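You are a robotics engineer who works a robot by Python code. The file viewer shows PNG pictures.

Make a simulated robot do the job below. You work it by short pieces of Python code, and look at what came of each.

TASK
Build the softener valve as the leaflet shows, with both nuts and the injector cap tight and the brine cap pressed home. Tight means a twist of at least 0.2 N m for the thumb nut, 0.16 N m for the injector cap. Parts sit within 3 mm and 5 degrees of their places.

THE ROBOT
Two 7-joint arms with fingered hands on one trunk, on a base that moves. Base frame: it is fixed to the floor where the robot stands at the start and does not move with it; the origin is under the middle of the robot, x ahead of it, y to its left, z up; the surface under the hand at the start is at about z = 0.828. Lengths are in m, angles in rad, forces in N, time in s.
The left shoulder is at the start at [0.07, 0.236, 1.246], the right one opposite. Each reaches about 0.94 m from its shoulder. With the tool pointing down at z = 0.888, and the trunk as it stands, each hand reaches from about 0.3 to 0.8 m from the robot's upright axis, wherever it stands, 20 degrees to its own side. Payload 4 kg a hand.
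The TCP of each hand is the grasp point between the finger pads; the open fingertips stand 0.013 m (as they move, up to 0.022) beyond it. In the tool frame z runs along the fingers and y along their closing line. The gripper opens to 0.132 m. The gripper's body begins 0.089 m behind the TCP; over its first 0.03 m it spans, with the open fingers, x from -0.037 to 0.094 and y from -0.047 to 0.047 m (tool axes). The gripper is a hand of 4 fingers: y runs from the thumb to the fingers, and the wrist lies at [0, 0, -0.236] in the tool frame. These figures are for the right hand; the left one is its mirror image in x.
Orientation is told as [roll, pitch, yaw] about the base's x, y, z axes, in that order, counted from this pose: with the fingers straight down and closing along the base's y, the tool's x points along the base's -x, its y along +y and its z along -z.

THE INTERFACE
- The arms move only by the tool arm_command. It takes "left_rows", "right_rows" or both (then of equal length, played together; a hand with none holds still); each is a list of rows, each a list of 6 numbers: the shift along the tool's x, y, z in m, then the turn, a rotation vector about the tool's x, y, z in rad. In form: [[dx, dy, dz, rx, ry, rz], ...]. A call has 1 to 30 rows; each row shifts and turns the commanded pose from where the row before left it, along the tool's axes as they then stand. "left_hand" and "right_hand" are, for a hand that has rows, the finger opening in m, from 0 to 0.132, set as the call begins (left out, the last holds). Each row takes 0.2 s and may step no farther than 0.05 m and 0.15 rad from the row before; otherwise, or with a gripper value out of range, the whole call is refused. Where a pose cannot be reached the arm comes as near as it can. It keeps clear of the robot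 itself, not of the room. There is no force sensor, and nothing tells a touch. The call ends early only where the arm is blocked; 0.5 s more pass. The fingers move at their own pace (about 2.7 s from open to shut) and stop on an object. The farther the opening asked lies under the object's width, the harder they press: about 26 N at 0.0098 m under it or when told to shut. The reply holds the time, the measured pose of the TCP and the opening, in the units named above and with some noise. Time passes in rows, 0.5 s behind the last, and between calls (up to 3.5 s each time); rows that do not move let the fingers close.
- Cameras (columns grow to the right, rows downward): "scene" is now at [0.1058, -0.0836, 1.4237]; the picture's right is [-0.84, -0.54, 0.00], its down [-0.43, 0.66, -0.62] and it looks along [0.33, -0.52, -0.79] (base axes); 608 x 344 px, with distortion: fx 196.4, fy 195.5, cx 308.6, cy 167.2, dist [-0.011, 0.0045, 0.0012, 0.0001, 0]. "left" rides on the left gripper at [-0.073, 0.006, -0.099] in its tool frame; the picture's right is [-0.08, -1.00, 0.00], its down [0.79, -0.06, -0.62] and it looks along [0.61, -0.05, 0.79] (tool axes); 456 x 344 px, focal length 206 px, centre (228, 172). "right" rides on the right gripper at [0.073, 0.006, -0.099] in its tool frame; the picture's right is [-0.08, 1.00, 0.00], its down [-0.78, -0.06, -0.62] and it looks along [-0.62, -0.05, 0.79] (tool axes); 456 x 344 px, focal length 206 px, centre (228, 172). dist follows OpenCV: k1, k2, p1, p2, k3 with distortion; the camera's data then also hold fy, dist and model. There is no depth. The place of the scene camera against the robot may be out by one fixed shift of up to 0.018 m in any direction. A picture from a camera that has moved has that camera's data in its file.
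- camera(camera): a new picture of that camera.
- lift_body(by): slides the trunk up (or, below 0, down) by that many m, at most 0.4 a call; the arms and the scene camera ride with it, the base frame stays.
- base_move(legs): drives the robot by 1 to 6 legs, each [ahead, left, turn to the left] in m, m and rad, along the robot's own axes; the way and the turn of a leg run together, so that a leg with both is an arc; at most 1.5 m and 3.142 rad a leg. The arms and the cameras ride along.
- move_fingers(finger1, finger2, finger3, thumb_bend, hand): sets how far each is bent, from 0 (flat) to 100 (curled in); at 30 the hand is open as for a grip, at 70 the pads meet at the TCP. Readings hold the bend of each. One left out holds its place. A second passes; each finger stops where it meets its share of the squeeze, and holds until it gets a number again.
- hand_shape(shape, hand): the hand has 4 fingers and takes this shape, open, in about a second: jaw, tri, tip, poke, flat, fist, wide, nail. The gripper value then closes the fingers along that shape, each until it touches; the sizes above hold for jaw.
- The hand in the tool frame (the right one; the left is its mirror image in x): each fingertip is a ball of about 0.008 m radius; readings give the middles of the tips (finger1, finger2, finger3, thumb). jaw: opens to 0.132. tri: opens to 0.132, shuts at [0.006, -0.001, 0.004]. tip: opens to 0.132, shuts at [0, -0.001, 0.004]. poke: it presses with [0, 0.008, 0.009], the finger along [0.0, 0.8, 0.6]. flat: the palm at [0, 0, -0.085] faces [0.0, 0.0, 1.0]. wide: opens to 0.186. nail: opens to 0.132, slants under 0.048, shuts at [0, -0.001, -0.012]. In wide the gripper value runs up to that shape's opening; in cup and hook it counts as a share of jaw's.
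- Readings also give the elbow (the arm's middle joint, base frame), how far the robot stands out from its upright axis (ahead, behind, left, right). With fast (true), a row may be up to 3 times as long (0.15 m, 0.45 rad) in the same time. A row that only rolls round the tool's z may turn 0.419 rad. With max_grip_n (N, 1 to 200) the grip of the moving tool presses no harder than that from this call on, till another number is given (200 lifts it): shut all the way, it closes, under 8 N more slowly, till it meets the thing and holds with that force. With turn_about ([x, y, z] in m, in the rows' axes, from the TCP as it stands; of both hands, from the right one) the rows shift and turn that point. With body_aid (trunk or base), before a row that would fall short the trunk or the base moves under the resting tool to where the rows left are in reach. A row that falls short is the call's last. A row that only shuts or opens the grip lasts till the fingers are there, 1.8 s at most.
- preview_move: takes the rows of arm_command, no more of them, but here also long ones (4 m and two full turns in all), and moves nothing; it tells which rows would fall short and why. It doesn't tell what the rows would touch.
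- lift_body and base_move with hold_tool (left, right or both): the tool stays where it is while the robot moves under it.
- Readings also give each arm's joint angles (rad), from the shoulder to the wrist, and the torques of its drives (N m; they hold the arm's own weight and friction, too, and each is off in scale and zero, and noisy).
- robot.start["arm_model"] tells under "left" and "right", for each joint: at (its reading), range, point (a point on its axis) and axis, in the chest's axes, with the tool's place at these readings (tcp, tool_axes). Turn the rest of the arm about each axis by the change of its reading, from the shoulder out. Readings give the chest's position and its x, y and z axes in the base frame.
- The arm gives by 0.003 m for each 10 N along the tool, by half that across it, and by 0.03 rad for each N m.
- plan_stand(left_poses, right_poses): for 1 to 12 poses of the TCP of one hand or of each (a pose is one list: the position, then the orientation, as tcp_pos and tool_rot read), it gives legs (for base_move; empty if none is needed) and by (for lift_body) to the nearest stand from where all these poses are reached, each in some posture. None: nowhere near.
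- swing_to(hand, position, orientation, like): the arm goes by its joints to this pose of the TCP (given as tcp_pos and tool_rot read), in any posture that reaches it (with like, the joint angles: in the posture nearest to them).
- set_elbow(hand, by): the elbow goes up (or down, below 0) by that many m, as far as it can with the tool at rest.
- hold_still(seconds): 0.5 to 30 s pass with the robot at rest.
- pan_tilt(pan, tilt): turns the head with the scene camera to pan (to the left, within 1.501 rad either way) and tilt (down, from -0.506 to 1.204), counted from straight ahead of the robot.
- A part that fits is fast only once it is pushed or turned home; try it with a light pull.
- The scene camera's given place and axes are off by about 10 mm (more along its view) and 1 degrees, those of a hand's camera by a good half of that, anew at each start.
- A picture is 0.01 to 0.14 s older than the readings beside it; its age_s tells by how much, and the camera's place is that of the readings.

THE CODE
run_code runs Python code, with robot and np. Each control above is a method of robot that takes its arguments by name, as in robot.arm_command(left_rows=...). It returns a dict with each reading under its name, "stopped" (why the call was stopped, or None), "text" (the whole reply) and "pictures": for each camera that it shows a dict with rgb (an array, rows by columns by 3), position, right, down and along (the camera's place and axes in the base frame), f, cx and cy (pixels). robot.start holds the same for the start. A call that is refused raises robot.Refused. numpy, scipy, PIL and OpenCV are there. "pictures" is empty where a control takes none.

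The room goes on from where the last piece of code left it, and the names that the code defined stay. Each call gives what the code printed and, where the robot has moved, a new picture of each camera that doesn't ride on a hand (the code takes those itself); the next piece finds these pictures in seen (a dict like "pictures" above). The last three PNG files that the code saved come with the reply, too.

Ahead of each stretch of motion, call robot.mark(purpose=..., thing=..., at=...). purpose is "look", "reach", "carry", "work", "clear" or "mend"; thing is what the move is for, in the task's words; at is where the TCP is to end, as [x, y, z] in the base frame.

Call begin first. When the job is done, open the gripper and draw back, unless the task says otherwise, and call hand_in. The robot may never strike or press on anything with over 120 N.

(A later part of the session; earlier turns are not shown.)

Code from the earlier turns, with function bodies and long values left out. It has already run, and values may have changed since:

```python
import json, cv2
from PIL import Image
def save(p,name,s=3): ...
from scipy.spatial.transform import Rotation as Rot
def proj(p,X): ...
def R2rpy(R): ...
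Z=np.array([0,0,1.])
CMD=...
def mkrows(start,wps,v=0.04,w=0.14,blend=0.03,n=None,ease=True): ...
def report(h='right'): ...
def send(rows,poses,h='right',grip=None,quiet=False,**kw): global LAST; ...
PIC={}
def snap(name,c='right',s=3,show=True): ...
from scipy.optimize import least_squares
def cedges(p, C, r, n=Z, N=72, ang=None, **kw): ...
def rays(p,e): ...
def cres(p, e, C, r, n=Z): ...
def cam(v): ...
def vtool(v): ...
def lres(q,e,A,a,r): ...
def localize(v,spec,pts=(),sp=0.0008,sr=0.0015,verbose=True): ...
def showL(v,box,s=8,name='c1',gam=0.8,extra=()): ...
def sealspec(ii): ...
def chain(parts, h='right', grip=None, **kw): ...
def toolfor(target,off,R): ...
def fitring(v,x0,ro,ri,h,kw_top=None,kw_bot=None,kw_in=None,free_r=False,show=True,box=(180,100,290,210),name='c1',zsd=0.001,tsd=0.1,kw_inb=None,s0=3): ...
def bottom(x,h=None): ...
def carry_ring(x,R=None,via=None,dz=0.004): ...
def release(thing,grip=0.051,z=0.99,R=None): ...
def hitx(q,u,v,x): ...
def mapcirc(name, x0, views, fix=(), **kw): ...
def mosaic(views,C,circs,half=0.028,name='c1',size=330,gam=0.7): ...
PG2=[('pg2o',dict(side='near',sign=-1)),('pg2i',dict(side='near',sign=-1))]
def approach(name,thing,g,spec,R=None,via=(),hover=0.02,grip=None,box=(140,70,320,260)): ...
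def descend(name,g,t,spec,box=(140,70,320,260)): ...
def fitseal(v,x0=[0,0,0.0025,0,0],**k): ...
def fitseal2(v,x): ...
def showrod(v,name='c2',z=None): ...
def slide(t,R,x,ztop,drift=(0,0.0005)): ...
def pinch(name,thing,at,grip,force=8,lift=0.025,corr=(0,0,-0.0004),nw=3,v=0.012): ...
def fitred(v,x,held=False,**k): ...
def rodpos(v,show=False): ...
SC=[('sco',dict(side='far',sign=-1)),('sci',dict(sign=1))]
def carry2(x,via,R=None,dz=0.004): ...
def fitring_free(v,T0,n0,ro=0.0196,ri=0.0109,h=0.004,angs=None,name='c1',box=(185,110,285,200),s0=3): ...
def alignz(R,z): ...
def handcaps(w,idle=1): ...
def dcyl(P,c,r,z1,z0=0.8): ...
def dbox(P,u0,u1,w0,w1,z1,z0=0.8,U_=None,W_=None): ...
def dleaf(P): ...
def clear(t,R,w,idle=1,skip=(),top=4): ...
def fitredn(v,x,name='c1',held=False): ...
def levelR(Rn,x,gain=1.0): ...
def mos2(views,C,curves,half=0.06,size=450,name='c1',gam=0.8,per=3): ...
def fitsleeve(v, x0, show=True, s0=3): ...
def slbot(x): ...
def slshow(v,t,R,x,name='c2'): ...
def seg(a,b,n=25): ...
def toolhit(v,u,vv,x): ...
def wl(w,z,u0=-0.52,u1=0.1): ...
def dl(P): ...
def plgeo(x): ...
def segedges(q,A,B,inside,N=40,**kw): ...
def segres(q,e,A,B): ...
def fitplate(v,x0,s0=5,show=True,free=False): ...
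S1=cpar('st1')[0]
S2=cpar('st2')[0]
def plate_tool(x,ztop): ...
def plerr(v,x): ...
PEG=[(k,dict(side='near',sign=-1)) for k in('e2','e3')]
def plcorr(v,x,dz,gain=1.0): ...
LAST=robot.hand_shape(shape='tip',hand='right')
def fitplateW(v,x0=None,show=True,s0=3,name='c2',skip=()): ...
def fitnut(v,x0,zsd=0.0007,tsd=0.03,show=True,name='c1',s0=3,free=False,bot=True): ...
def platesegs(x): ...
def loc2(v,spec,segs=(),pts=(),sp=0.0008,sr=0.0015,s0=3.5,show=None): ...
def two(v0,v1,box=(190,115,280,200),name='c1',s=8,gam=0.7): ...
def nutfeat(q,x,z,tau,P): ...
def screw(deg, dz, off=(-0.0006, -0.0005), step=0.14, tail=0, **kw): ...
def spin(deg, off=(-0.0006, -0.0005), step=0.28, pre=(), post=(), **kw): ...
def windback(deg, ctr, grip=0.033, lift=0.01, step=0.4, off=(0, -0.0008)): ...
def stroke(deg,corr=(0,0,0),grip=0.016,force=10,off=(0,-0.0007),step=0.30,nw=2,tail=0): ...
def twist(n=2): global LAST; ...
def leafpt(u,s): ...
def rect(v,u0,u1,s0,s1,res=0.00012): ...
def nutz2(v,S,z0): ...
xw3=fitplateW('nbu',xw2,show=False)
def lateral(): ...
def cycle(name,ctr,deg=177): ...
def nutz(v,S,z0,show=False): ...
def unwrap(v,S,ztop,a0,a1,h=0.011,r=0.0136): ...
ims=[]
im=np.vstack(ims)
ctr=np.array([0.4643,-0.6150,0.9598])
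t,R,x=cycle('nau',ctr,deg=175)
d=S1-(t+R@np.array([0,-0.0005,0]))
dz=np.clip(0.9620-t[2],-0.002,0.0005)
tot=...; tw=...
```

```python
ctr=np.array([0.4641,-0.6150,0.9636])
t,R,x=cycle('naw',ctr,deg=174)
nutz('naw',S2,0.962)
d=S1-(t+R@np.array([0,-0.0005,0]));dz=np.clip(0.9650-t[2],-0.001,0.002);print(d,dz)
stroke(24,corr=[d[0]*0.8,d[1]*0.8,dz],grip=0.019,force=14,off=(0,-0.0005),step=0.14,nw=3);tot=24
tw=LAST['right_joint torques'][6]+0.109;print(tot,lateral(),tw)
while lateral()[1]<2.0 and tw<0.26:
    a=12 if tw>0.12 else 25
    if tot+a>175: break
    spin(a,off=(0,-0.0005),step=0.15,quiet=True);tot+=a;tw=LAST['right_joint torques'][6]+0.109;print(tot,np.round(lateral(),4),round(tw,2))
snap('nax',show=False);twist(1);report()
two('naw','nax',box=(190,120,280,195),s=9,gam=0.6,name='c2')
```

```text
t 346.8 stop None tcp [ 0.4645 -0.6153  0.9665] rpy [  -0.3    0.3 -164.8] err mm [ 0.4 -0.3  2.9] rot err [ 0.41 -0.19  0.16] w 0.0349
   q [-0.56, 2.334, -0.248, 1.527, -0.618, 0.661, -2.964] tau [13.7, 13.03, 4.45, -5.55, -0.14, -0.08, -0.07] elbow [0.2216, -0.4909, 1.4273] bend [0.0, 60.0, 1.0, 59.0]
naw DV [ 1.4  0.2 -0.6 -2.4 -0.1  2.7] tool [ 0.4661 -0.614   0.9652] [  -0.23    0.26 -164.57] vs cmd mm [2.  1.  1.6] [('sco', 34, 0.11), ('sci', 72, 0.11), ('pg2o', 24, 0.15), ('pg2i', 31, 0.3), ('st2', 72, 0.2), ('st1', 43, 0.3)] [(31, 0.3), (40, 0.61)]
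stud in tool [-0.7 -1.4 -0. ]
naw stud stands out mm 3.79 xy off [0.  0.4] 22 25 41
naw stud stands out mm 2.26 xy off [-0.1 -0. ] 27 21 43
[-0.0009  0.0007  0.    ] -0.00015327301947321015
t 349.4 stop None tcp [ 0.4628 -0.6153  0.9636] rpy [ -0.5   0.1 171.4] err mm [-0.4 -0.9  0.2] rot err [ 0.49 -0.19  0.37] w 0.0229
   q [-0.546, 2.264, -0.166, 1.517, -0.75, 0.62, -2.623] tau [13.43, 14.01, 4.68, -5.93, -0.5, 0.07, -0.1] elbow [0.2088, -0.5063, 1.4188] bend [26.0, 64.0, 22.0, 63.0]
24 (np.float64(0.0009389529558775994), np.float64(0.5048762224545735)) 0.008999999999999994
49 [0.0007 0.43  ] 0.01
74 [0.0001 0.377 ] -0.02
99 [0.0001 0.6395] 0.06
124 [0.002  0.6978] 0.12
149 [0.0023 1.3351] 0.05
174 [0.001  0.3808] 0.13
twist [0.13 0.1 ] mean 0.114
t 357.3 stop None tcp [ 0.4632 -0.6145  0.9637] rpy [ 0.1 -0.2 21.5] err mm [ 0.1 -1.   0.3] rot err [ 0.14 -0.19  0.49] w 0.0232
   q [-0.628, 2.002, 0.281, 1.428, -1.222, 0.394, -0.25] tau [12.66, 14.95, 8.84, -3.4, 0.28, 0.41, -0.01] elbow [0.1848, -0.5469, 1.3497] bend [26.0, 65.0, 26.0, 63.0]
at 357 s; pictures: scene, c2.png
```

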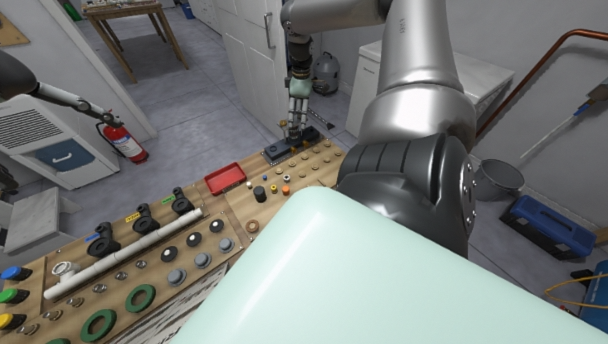

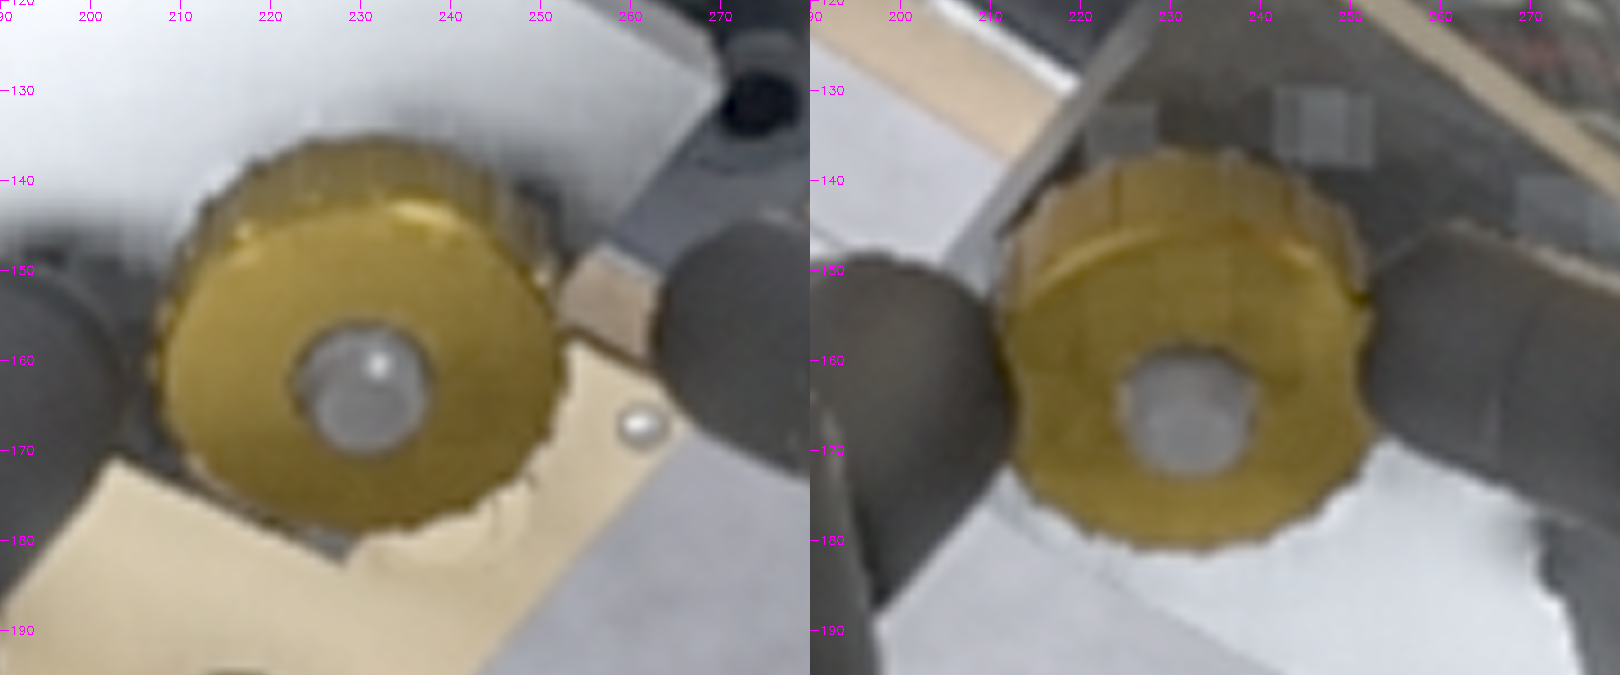

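```python
ctr=np.array([0.4636,-0.6143,0.9638])
t,R,x=cycle('nay',ctr,deg=174)
nutz('nay',S2,0.962);fitplateW('nay',xw3,show=True,name='c1')
d=S1-(t+R@np.array([0,-0.0005,0]));dz=np.clip(0.9652-t[2],-0.0003,0.002);print(d,dz)
stroke(15,corr=[d[0]*0.8,d[1]*0.8,dz],grip=0.019,force=14,off=(0,-0.0005),step=0.12,nw=3);tot=15
tw=LAST['right_joint torques'][6]+0.109;print(tot,lateral(),tw)
while lateral()[1]<2.0 and tw<0.26:
    a=12 if tw>0.14 else 22
    if tot+a>175: break
    spin(a,off=(0,-0.0005),step=0.15,quiet=True);tot+=a;tw=LAST['right_joint torques'][6]+0.109;print(tot,np.round(lateral(),4),round(tw,2),LAST['right_tcp_pos'][2],LAST['right_joint torques'])
snap('naz',show=False);twist(1);report()
two('nay','naz',box=(190,120,280,195),s=9,gam=0.6,name='c2')
```

```text
t 361.2 stop None tcp [ 0.4637 -0.615   0.9664] rpy [  -0.4   -0.1 -164.8] err mm [ 0.1 -0.7  2.6] rot err [0.36 0.22 0.22] w 0.0342
   q [-0.576, 2.374, -0.291, 1.538, -0.539, 0.679, -2.915] tau [13.34, 12.63, 4.35, -6.05, 0.06, 0.02, -0.07] elbow [0.2255, -0.4841, 1.4361] bend [1.0, 60.0, 1.0, 60.0]
nay DV [ 0.7  0.8  0.1 -1.3  0.2  1.6] tool [ 0.4648 -0.6125  0.9652] [  -0.31   -0.2  -164.61] vs cmd mm [1.2 1.8 1.4] [('sco', 34, 0.2), ('sci', 72, 0.1), ('pg2o', 25, 0.08), ('pg2i', 29, 0.29), ('st2', 72, 0.19), ('st1', 35, 0.25)] [(27, 0.42), (38, 1.44)]
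stud in tool [0.3 0.4 0. ]
nay stud stands out mm 4.24 xy off [-0.1  0.3] 22 25 38
nay stud stands out mm 2.28 xy off [-0.2 -0. ] 28 16 43
nay plate [ 0.4796 -0.5761  0.9497] tilt about U,W,z deg [-2.03  0.49  0.23] [32, 39, 4, 22] 0.14
[ 0.0005 -0.0008 -0.    ] -1.7058503515854362e-05
t 363.9 stop None tcp [ 0.466  -0.6145  0.9655] rpy [  -0.3   -0.3 -179.6] err mm [2.1 0.4 1.7] rot err [0.34 0.29 0.43] w 0.0226
   q [-0.572, 2.34, -0.25, 1.525, -0.609, 0.665, -2.698] tau [14.44, 14.33, 4.57, -6.92, -0.01, -0.31, -0.14] elbow [0.2248, -0.4893, 1.4278] bend [26.0, 64.0, 26.0, 63.0]
15 (np.float64(0.002177327052606678), np.float64(0.3101612483854165)) -0.031000000000000014
37 [0.0023 0.4701] 0.1 0.9654 [12.76, 13.49, 4.08, -5.72, -0.47, -0.01, -0.01]
59 [0.0018 0.7485] 0.19 0.9652 [12.91, 15.12, 5.32, -7.11, -0.29, -0.69, 0.08]
71 [0.0003 0.5882] 0.05 0.9654 [12.59, 14.75, 5.2, -5.22, -0.56, -0.18, -0.06]
93 [0.002  1.0448] 0.1 0.9653 [12.59, 13.26, 6.4, -2.56, -0.66, 0.81, -0.01]
115 [0.0011 0.7741] 0.23 0.9656 [12.47, 14.32, 6.3, -5.5, -0.77, -0.08, 0.12]
127 [0.0004 0.7147] 0.09 0.9663 [13.32, 13.99, 7.62, -3.1, -0.22, 0.68, -0.02]
149 [0.0031 1.1102] 0.12 0.9658 [12.04, 13.36, 5.64, -3.99, -1.1, -0.15, 0.01]
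171 [0.0015 0.7379] 0.14 0.9667 [11.55, 13.11, 7.27, -3.67, -0.66, 0.33, 0.03]
twist [0.14 0.1 ] mean 0.119
t 374.0 stop None tcp [ 0.4649 -0.6131  0.9667] rpy [ 0.5 -0.3 24.8] err mm [1.2 0.9 2.9] rot err [ 0.61 -0.1   0.75] w 0.0223
   q [-0.62, 2.026, 0.241, 1.424, -1.189, 0.429, -0.298] tau [11.38, 14.03, 6.6, -3.47, -0.63, 0.27, -0.01] elbow [0.1875, -0.545, 1.3597] bend [26.0, 64.0, 26.0, 63.0]
at 374 s; pictures: scene, c1.png, c2.png
```

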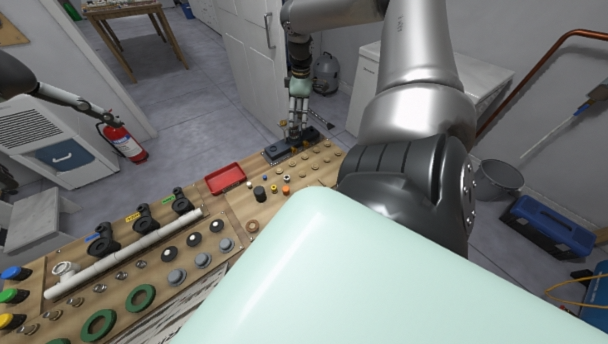

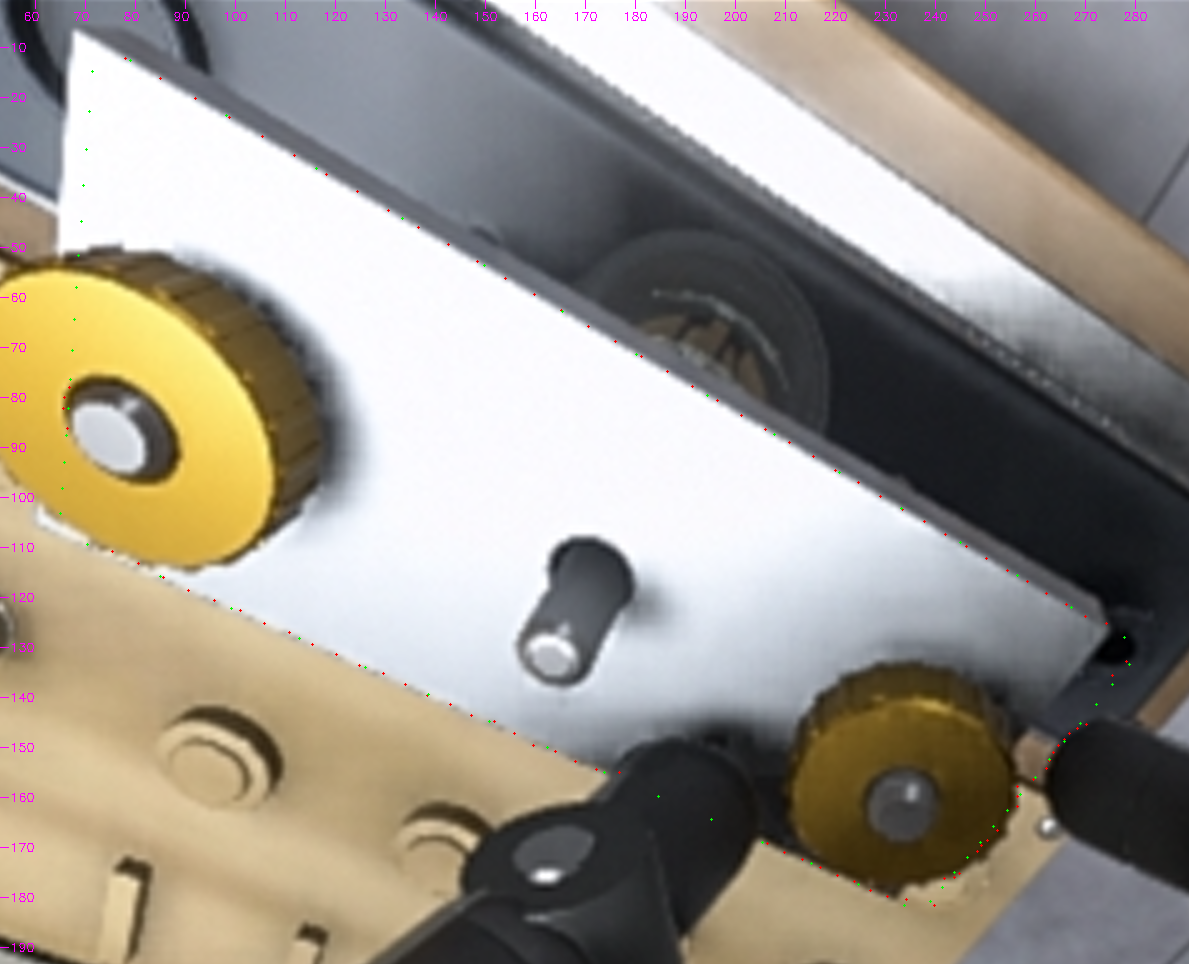

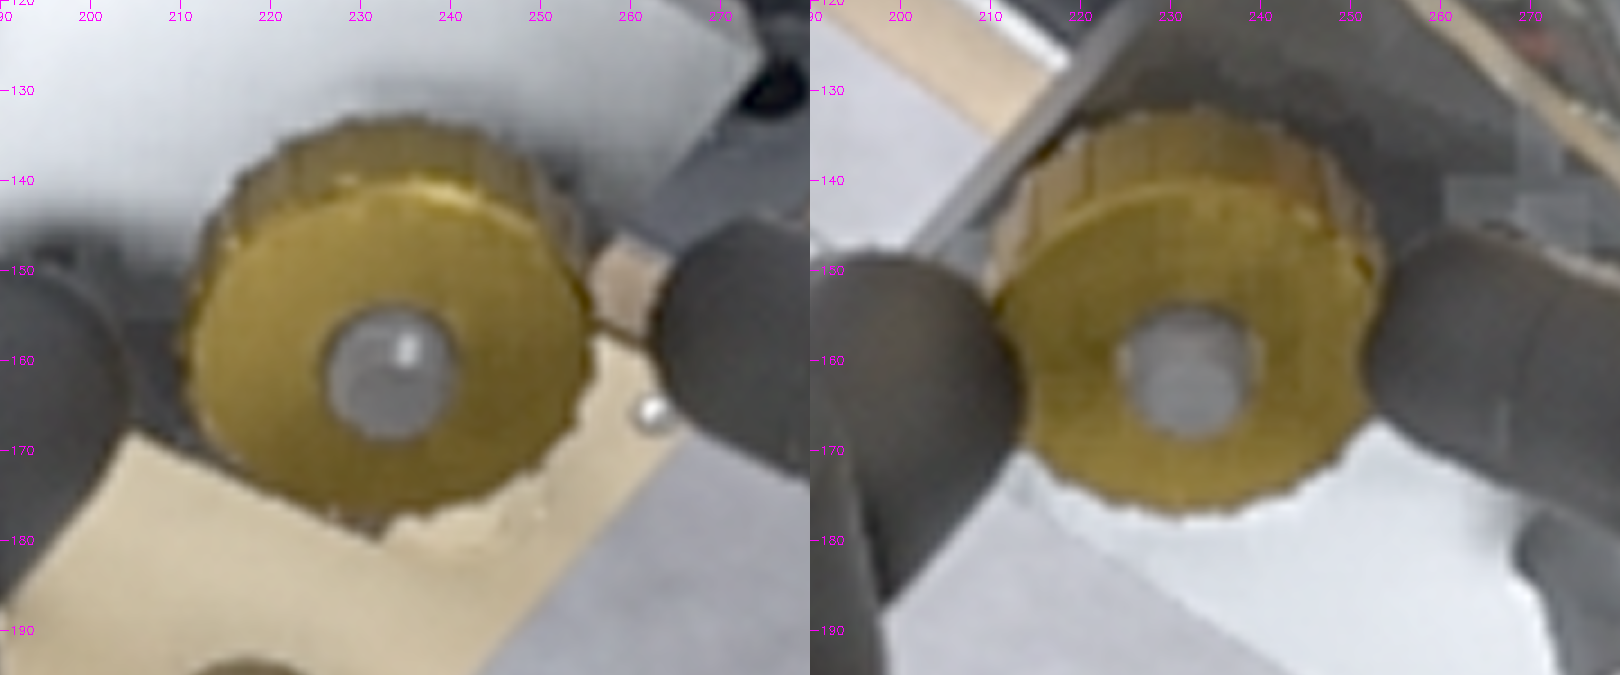

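```python
ctr=np.array([0.4637,-0.6143,0.9620])
windback(78,ctr,grip=0.034,lift=0.002,step=0.3)
snap('nA1',show=False)
SP7=PG2+PEG+SC+[('st2',dict(sign=-1,ang=(-20,200))),('st1',dict(ang=(-20,200)))]
t,R=loc2('nA1',SP7,(),s0=4,show=(150,0,400,300));print('stud in tool',np.round(R.T@(S1-t)*1e3,1),LAST['right_fingertips'])
x=nutz('nA1',S1,0.961);nutz('nA1',S2,0.9625)
two('nay','nA1',box=(190,120,280,195),s=9,gam=0.6,name='c2')
```

```text
t 377.9 stop None tcp [ 0.4643 -0.6139  0.9624] rpy [  0.2  -0.5 102.1] err mm [0.6 0.4 0.4] rot err [0.41 0.26 0.1 ] w 0.0337
   q [-0.571, 2.152, 0.01, 1.471, -0.969, 0.541, -1.532] tau [12.55, 13.78, 6.33, -4.53, -0.03, 0.06, -0.15] elbow [0.1996, -0.523, 1.3901] bend [5.0, 60.0, 0.0, 60.0]
nA1 DV [ 0.2  0.8  0.1 -0.8 -0.8 -0.4] tool [ 0.4646 -0.6126  0.9634] [  0.06  -0.32 102.07] vs cmd mm [0.9 1.7 1.4] [('pg2o', 8, 0.65), ('e2', 34, 0.1), ('e3', 11, 0.6), ('sco', 34, 0.1), ('sci', 72, 0.3), ('st2', 41, 0.2), ('st1', 43, 0.3)] []
stud in tool [ 0.3 -0.5 -1.8] [[0.0226, 0.0971, -0.0065], [-0.0005, 0.0245, 0.0055], [-0.0226, 0.104, -0.0115], [0.0007, -0.0272, 0.0042]]
nA1 stud stands out mm 3.45 xy off [ 0.1 -0.3] 29 26 43
nA1 stud stands out mm 2.7 xy off [-0.1  0. ] 25 19 41
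at 378 s; pictures: scene, c1.png, c2.png
```

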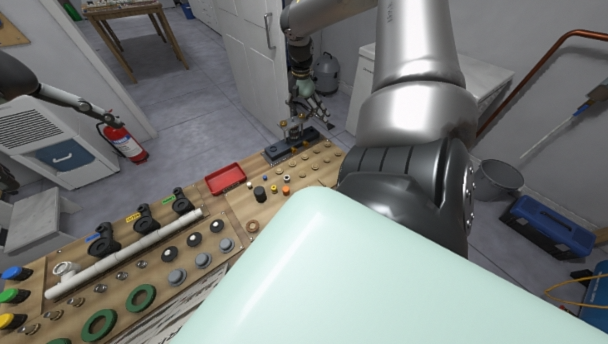

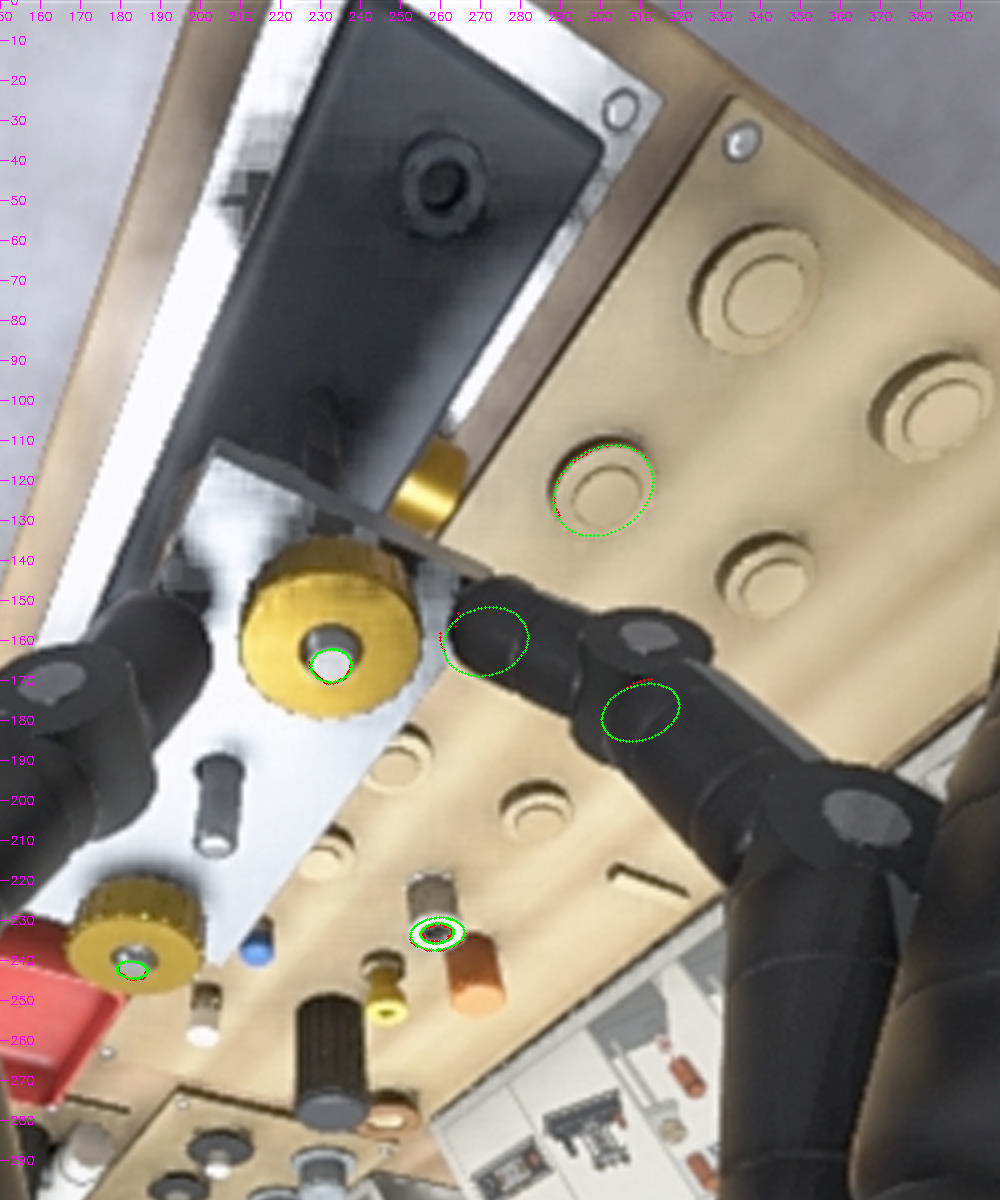

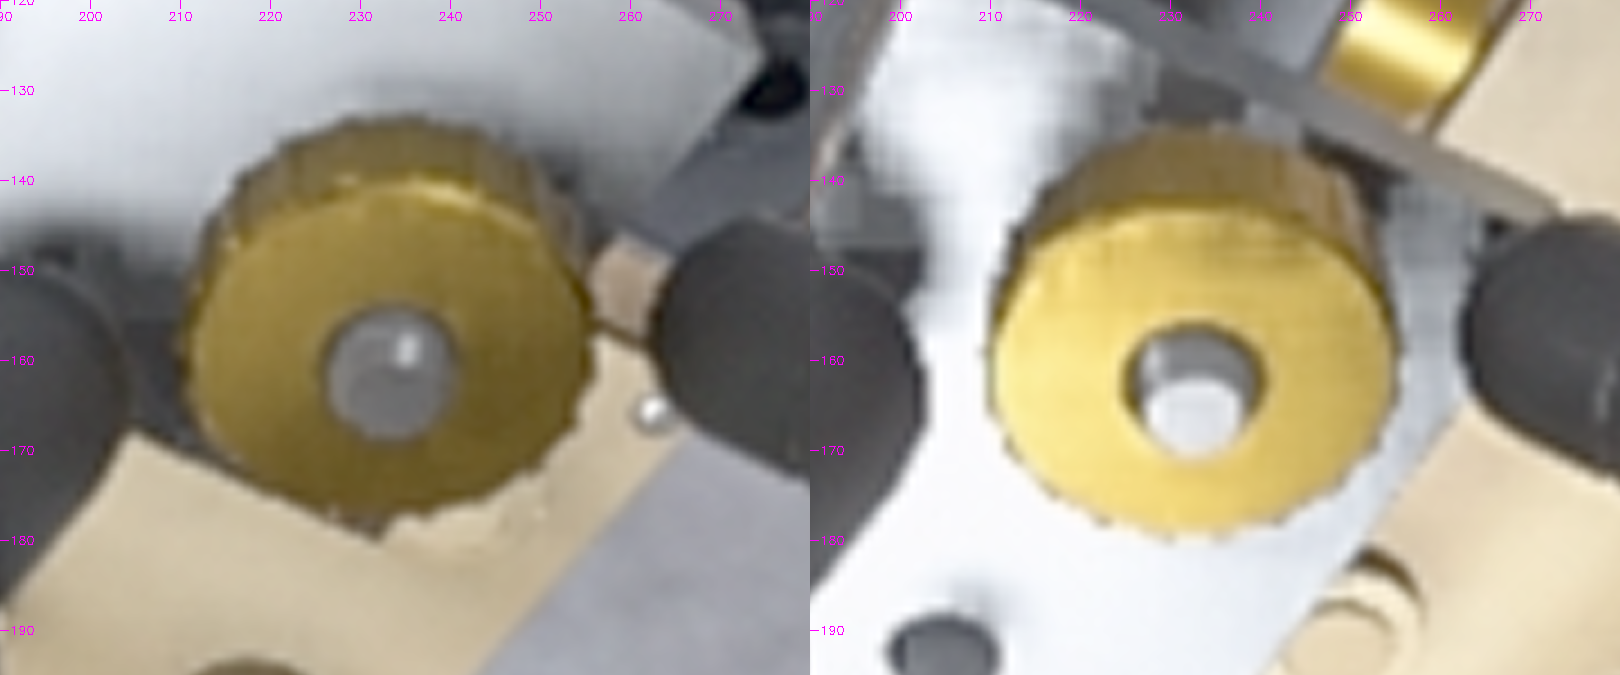

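```python
def step(a,off=(0,-0.0005)):
    p,R=CMD['right'];o=np.array([off[0],off[1],0]);Ri=R@Rot.from_rotvec([0,0,np.radians(a)]).as_matrix()
    send([[0.,0.,0.,0.,0.,float(np.radians(a))]],[(p+R@o-Ri@o,Ri)],turn_about=[float(v) for v in o],quiet=True)
    e=(np.array(LAST['right_tcp_pos'])-CMD['right'][0])@CMD['right'][1];tau=LAST['right_joint torques'];tw=tau[6]+0.109
    print('twist %.2f'%tw,'err tool mm',np.round(e*1e3,1),'tau',tau,'w',LAST['right_grip_width']);return tw,np.hypot(tau[4],tau[5])
stroke(5,corr=[0.0002,-0.0002,0],grip=0.014,force=24,off=(0,-0.0005),step=0.2,nw=4);print(LAST['right_joint torques'][6]+0.109)
snap('nA2',show=False);tot=5;tw=LAST['right_joint torques'][6]+0.109;lat=lateral()[1]
while tw<0.36 and lat<2.5 and tot<50:
    tw,lat=step(5);tot+=5
snap('nA3',show=False);twist(1)
two('nA2','nA3',box=(200,120,265,190),s=12,gam=0.8,name='c2')
```

```text
t 380.5 stop None tcp [ 0.4645 -0.6148  0.9629] rpy [-0.2 -0.2 97.2] err mm [ 0.6 -0.3  0.9] rot err [ 0.2  -0.21  0.17] w 0.023
   q [-0.571, 2.14, 0.024, 1.471, -0.983, 0.527, -1.456] tau [12.71, 14.63, 6.56, -5.04, -0.43, -0.04, -0.09] elbow [0.1977, -0.5278, 1.3892] bend [26.0, 64.0, 18.0, 63.0]
0.019000000000000003
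twist 0.17 err tool mm [ 0.2 -0.5 -0.8] tau [12.44, 13.42, 5.92, -4.73, -0.74, 0.05, 0.06] w 0.0228
twist 0.24 err tool mm [-0.1 -0.4 -1. ] tau [13.11, 13.96, 6.07, -4.57, -0.75, 0.01, 0.13] w 0.0228
twist 0.27 err tool mm [ 0.7 -0.8 -1.8] tau [12.26, 14.08, 6.16, -5.15, -1.1, 0.08, 0.16] w 0.0227
twist 0.25 err tool mm [ 0.5 -0.9 -1.9] tau [12.38, 14.95, 5.85, -4.79, -0.97, 0.06, 0.14] w 0.0228
twist 0.34 err tool mm [ 0.5 -1.  -1.8] tau [12.52, 14.42, 6.63, -4.75, -0.96, 0.03, 0.23] w 0.0227
twist 0.17 err tool mm [ 0.8 -1.1 -1.7] tau [12.47, 13.48, 6.36, -3.87, -0.7, 0.11, 0.06] w 0.0228
twist 0.29 err tool mm [ 0.9 -1.3 -1.9] tau [12.94, 14.92, 7.04, -5.05, -0.66, -0.17, 0.18] w 0.0228
twist 0.36 err tool mm [ 0.7 -1.3 -1.9] tau [13.71, 14.64, 7.41, -4.86, -0.04, 0.02, 0.25] w 0.0228
twist 0.23 err tool mm [ 0.7 -1.3 -2.2] tau [13.99, 14.72, 7.19, -4.34, -0.64, 0.12, 0.12] w 0.0228
twist [0.23 0.25] mean 0.239
at 387 s; pictures: scene, c2.png
```

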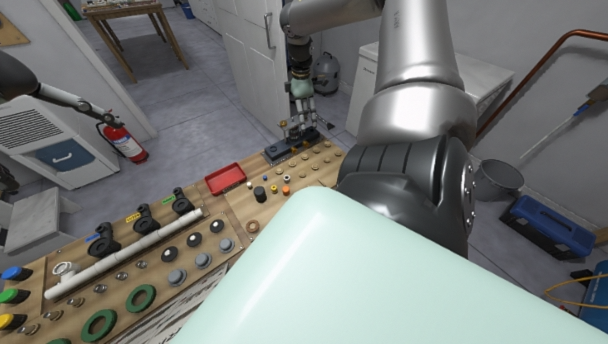

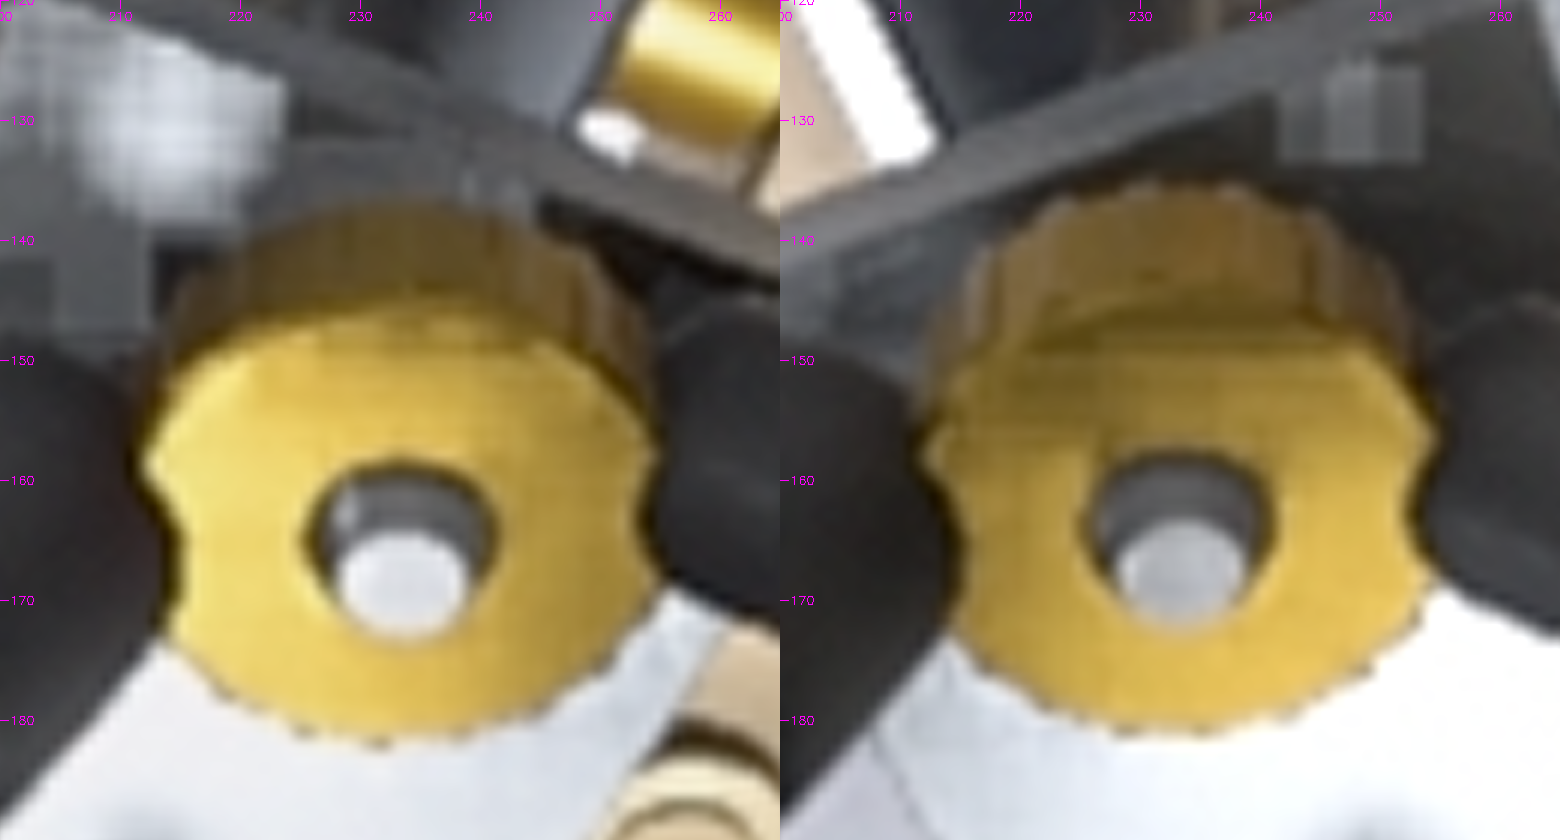

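```python
def knurl(v,S,z0,n=20):
    q=cam(v);x=np.r_[S[:2],z0]
    for it in range(3):
        s=[3,1.5,1.2][it]
        E0=cedges(q,x,0.0134,ang=(25,155),search=s,minstr=3,N=360);E1=cedges(q,x-Z*0.0095,0.0134,ang=(205,335),search=s,minstr=3,N=360)
        r=least_squares(lambda y:np.r_[cres(q,E0,y[:3],y[3]),cres(q,E1,y[:3]-Z*0.0095,y[3]),(y[2]-z0)*300],np.r_[x,0.0134],loss='cauchy',f_scale=0.4,x_scale=0.001);x=r.x[:3]
    out=[]
    for E,C in((E0,x),(E1,x-Z*0.0095)):
        d=rays(q,E);X=q['position']+d*((C[2]-q['position'][2])/d[:,2])[:,None]-C;th=np.arctan2(X[:,1],X[:,0]);rho=np.hypot(X[:,0],X[:,1])*1e3
        th=np.unwrap(th);tc=th-th.mean();A=np.c_[np.ones_like(th),tc,tc**2,tc**3,tc**4,np.cos(n*th),np.sin(n*th)];co=np.linalg.lstsq(A,rho,rcond=None)[0]
        out.append((round(float(np.hypot(*co[-2:])),3),round(float(np.degrees(np.arctan2(co[-1],co[-2]))/n%(360/n)),1)))
    return out
for v in ['nA2','nA3']: loc2(v,SP7[2:3]+SP7[4:]+[('e3',dict(side='near',sign=-1))]*(v=='nA3'),(),s0=4)
for v in ['nax','naz']: loc2(v,[('st1',dict(ang=(-20,200))),('e3',dict(side='near',sign=-1)),('e4',dict(side='near',sign=-1))],(),s0=4)
for v in ['nar','nau','naw','nax','nay','naz','nA1','nA2','nA3']: print(v,round(float(np.degrees(R2rpy(vtool(v)[1]))[2]),1),knurl(v,S1,0.9613))
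for v in ['nbk','nbm','nbp','nbr','nad','nah','nar','nay','nA1']: print('B',v,knurl(v,S2,0.963))
```

```text
nA2 DV [-0.5  1.6 -0.6  0.4 -1.1  5.3] tool [ 0.4651 -0.6136  0.9625] [-0.22 -0.15 97.59] vs cmd mm [1.1 0.5 0.5] [('e2', 33, 0.2), ('sco', 34, 0.19), ('sci', 72, 0.3), ('st2', 40, 0.17), ('st1', 43, 0.1)] []
nA3 DV [ 0.2 -0.5 -0.   1.4 -0.6  0.7] tool [ 0.4647 -0.613   0.9626] [ 0.23 -0.16 52.92] vs cmd mm [0.7 1.1 0.6] [('e2', 34, 0.12), ('sco', 13, 0.77), ('sci', 17, 0.63), ('st2', 41, 0.21), ('st1', 43, 0.2), ('e3', 33, 0.18)] []
nax DV [-0.3  0.1  0.   3.   0.8 -1.8] tool [ 0.4629 -0.6128  0.9642] [ 0.22 -0.16 21.2 ] vs cmd mm [-1.1  1.3  2.2] [('st1', 36, 0.2), ('e3', 33, 0.3), ('e4', 34, 0.3)] []
naz DV [-0.4  1.1  0.7 -2.1  0.8  2. ] tool [ 0.4649 -0.6123  0.9656] [ 0.25 -0.24 24.87] vs cmd mm [0.9 1.8 3.6] [('st1', 43, 0.11), ('e3', 34, 0.1), ('e4', 34, 0.29)] []
nar -164.6 [(0.217, 2.4), (0.145, 2.0)]
nau -164.5 [(0.115, 2.2), (0.166, 17.6)]
naw -164.6 [(0.279, 8.1), (0.157, 8.3)]
nax 21.2 [(0.193, 4.0), (0.224, 3.9)]
nay -164.6 [(0.137, 7.1), (0.181, 5.8)]
naz 24.9 [(0.214, 15.9), (0.227, 15.5)]
nA1 102.1 [(0.296, 17.4), (0.207, 17.2)]
code164:10: RuntimeWarning: Mean of empty slice.
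  th=np.unwrap(th);tc=th-th.mean();A=np.c_[np.ones_like(th),tc,tc**2,tc**3,tc**4,np.cos(n*th),np.sin(n*th)];co=np.linalg.lstsq(A,rho,rcond=None)[0]
numpy/_core/_methods.py:144: RuntimeWarning: invalid value encountered in scalar divide
  ret = ret.dtype.type(ret / rcount)
nA2 97.6 [(0.0, 0.0), (0.237, 8.8)]
nA3 52.9 [(0.215, 1.8), (0.244, 1.2)]
B nbk [(0.0, 0.0), (0.028, 6.6)]
B nbm [(0.19, 0.6), (0.235, 8.3)]
B nbp [(0.031, 14.9), (0.054, 12.1)]
B nbr [(9.318, 0.5), (1.13, 6.2)]
B nad [(0.113, 9.1), (0.253, 14.2)]
B nah [(0.187, 4.3), (0.145, 5.9)]
B nar [(0.236, 3.8), (0.14, 5.7)]
B nay [(0.165, 11.6), (0.065, 14.3)]
B nA1 [(0.306, 9.4), (0.308, 14.4)]
at 387 s; pictures: none, as the robot has not moved
```

```python
import inspect
snap('nA4',show=True)
save(PIC['leafA'],'lA.png',3);save(PIC['leafB'],'lB.png',3)
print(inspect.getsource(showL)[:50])
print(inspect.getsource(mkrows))
```

```text
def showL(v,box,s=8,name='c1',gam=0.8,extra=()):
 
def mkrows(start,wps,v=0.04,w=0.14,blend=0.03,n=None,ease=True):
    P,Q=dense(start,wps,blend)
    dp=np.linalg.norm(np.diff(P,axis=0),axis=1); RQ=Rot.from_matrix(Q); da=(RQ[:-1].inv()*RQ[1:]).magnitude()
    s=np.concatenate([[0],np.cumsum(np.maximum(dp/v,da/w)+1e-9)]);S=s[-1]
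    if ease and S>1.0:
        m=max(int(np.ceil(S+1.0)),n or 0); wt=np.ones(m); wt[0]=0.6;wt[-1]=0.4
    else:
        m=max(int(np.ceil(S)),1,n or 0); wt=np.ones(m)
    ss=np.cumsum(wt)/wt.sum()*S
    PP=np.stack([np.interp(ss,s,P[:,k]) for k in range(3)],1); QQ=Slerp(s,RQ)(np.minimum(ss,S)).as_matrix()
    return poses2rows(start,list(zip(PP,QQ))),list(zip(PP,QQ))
at 387 s; pictures: nA4.png, lA.png, lB.png
```

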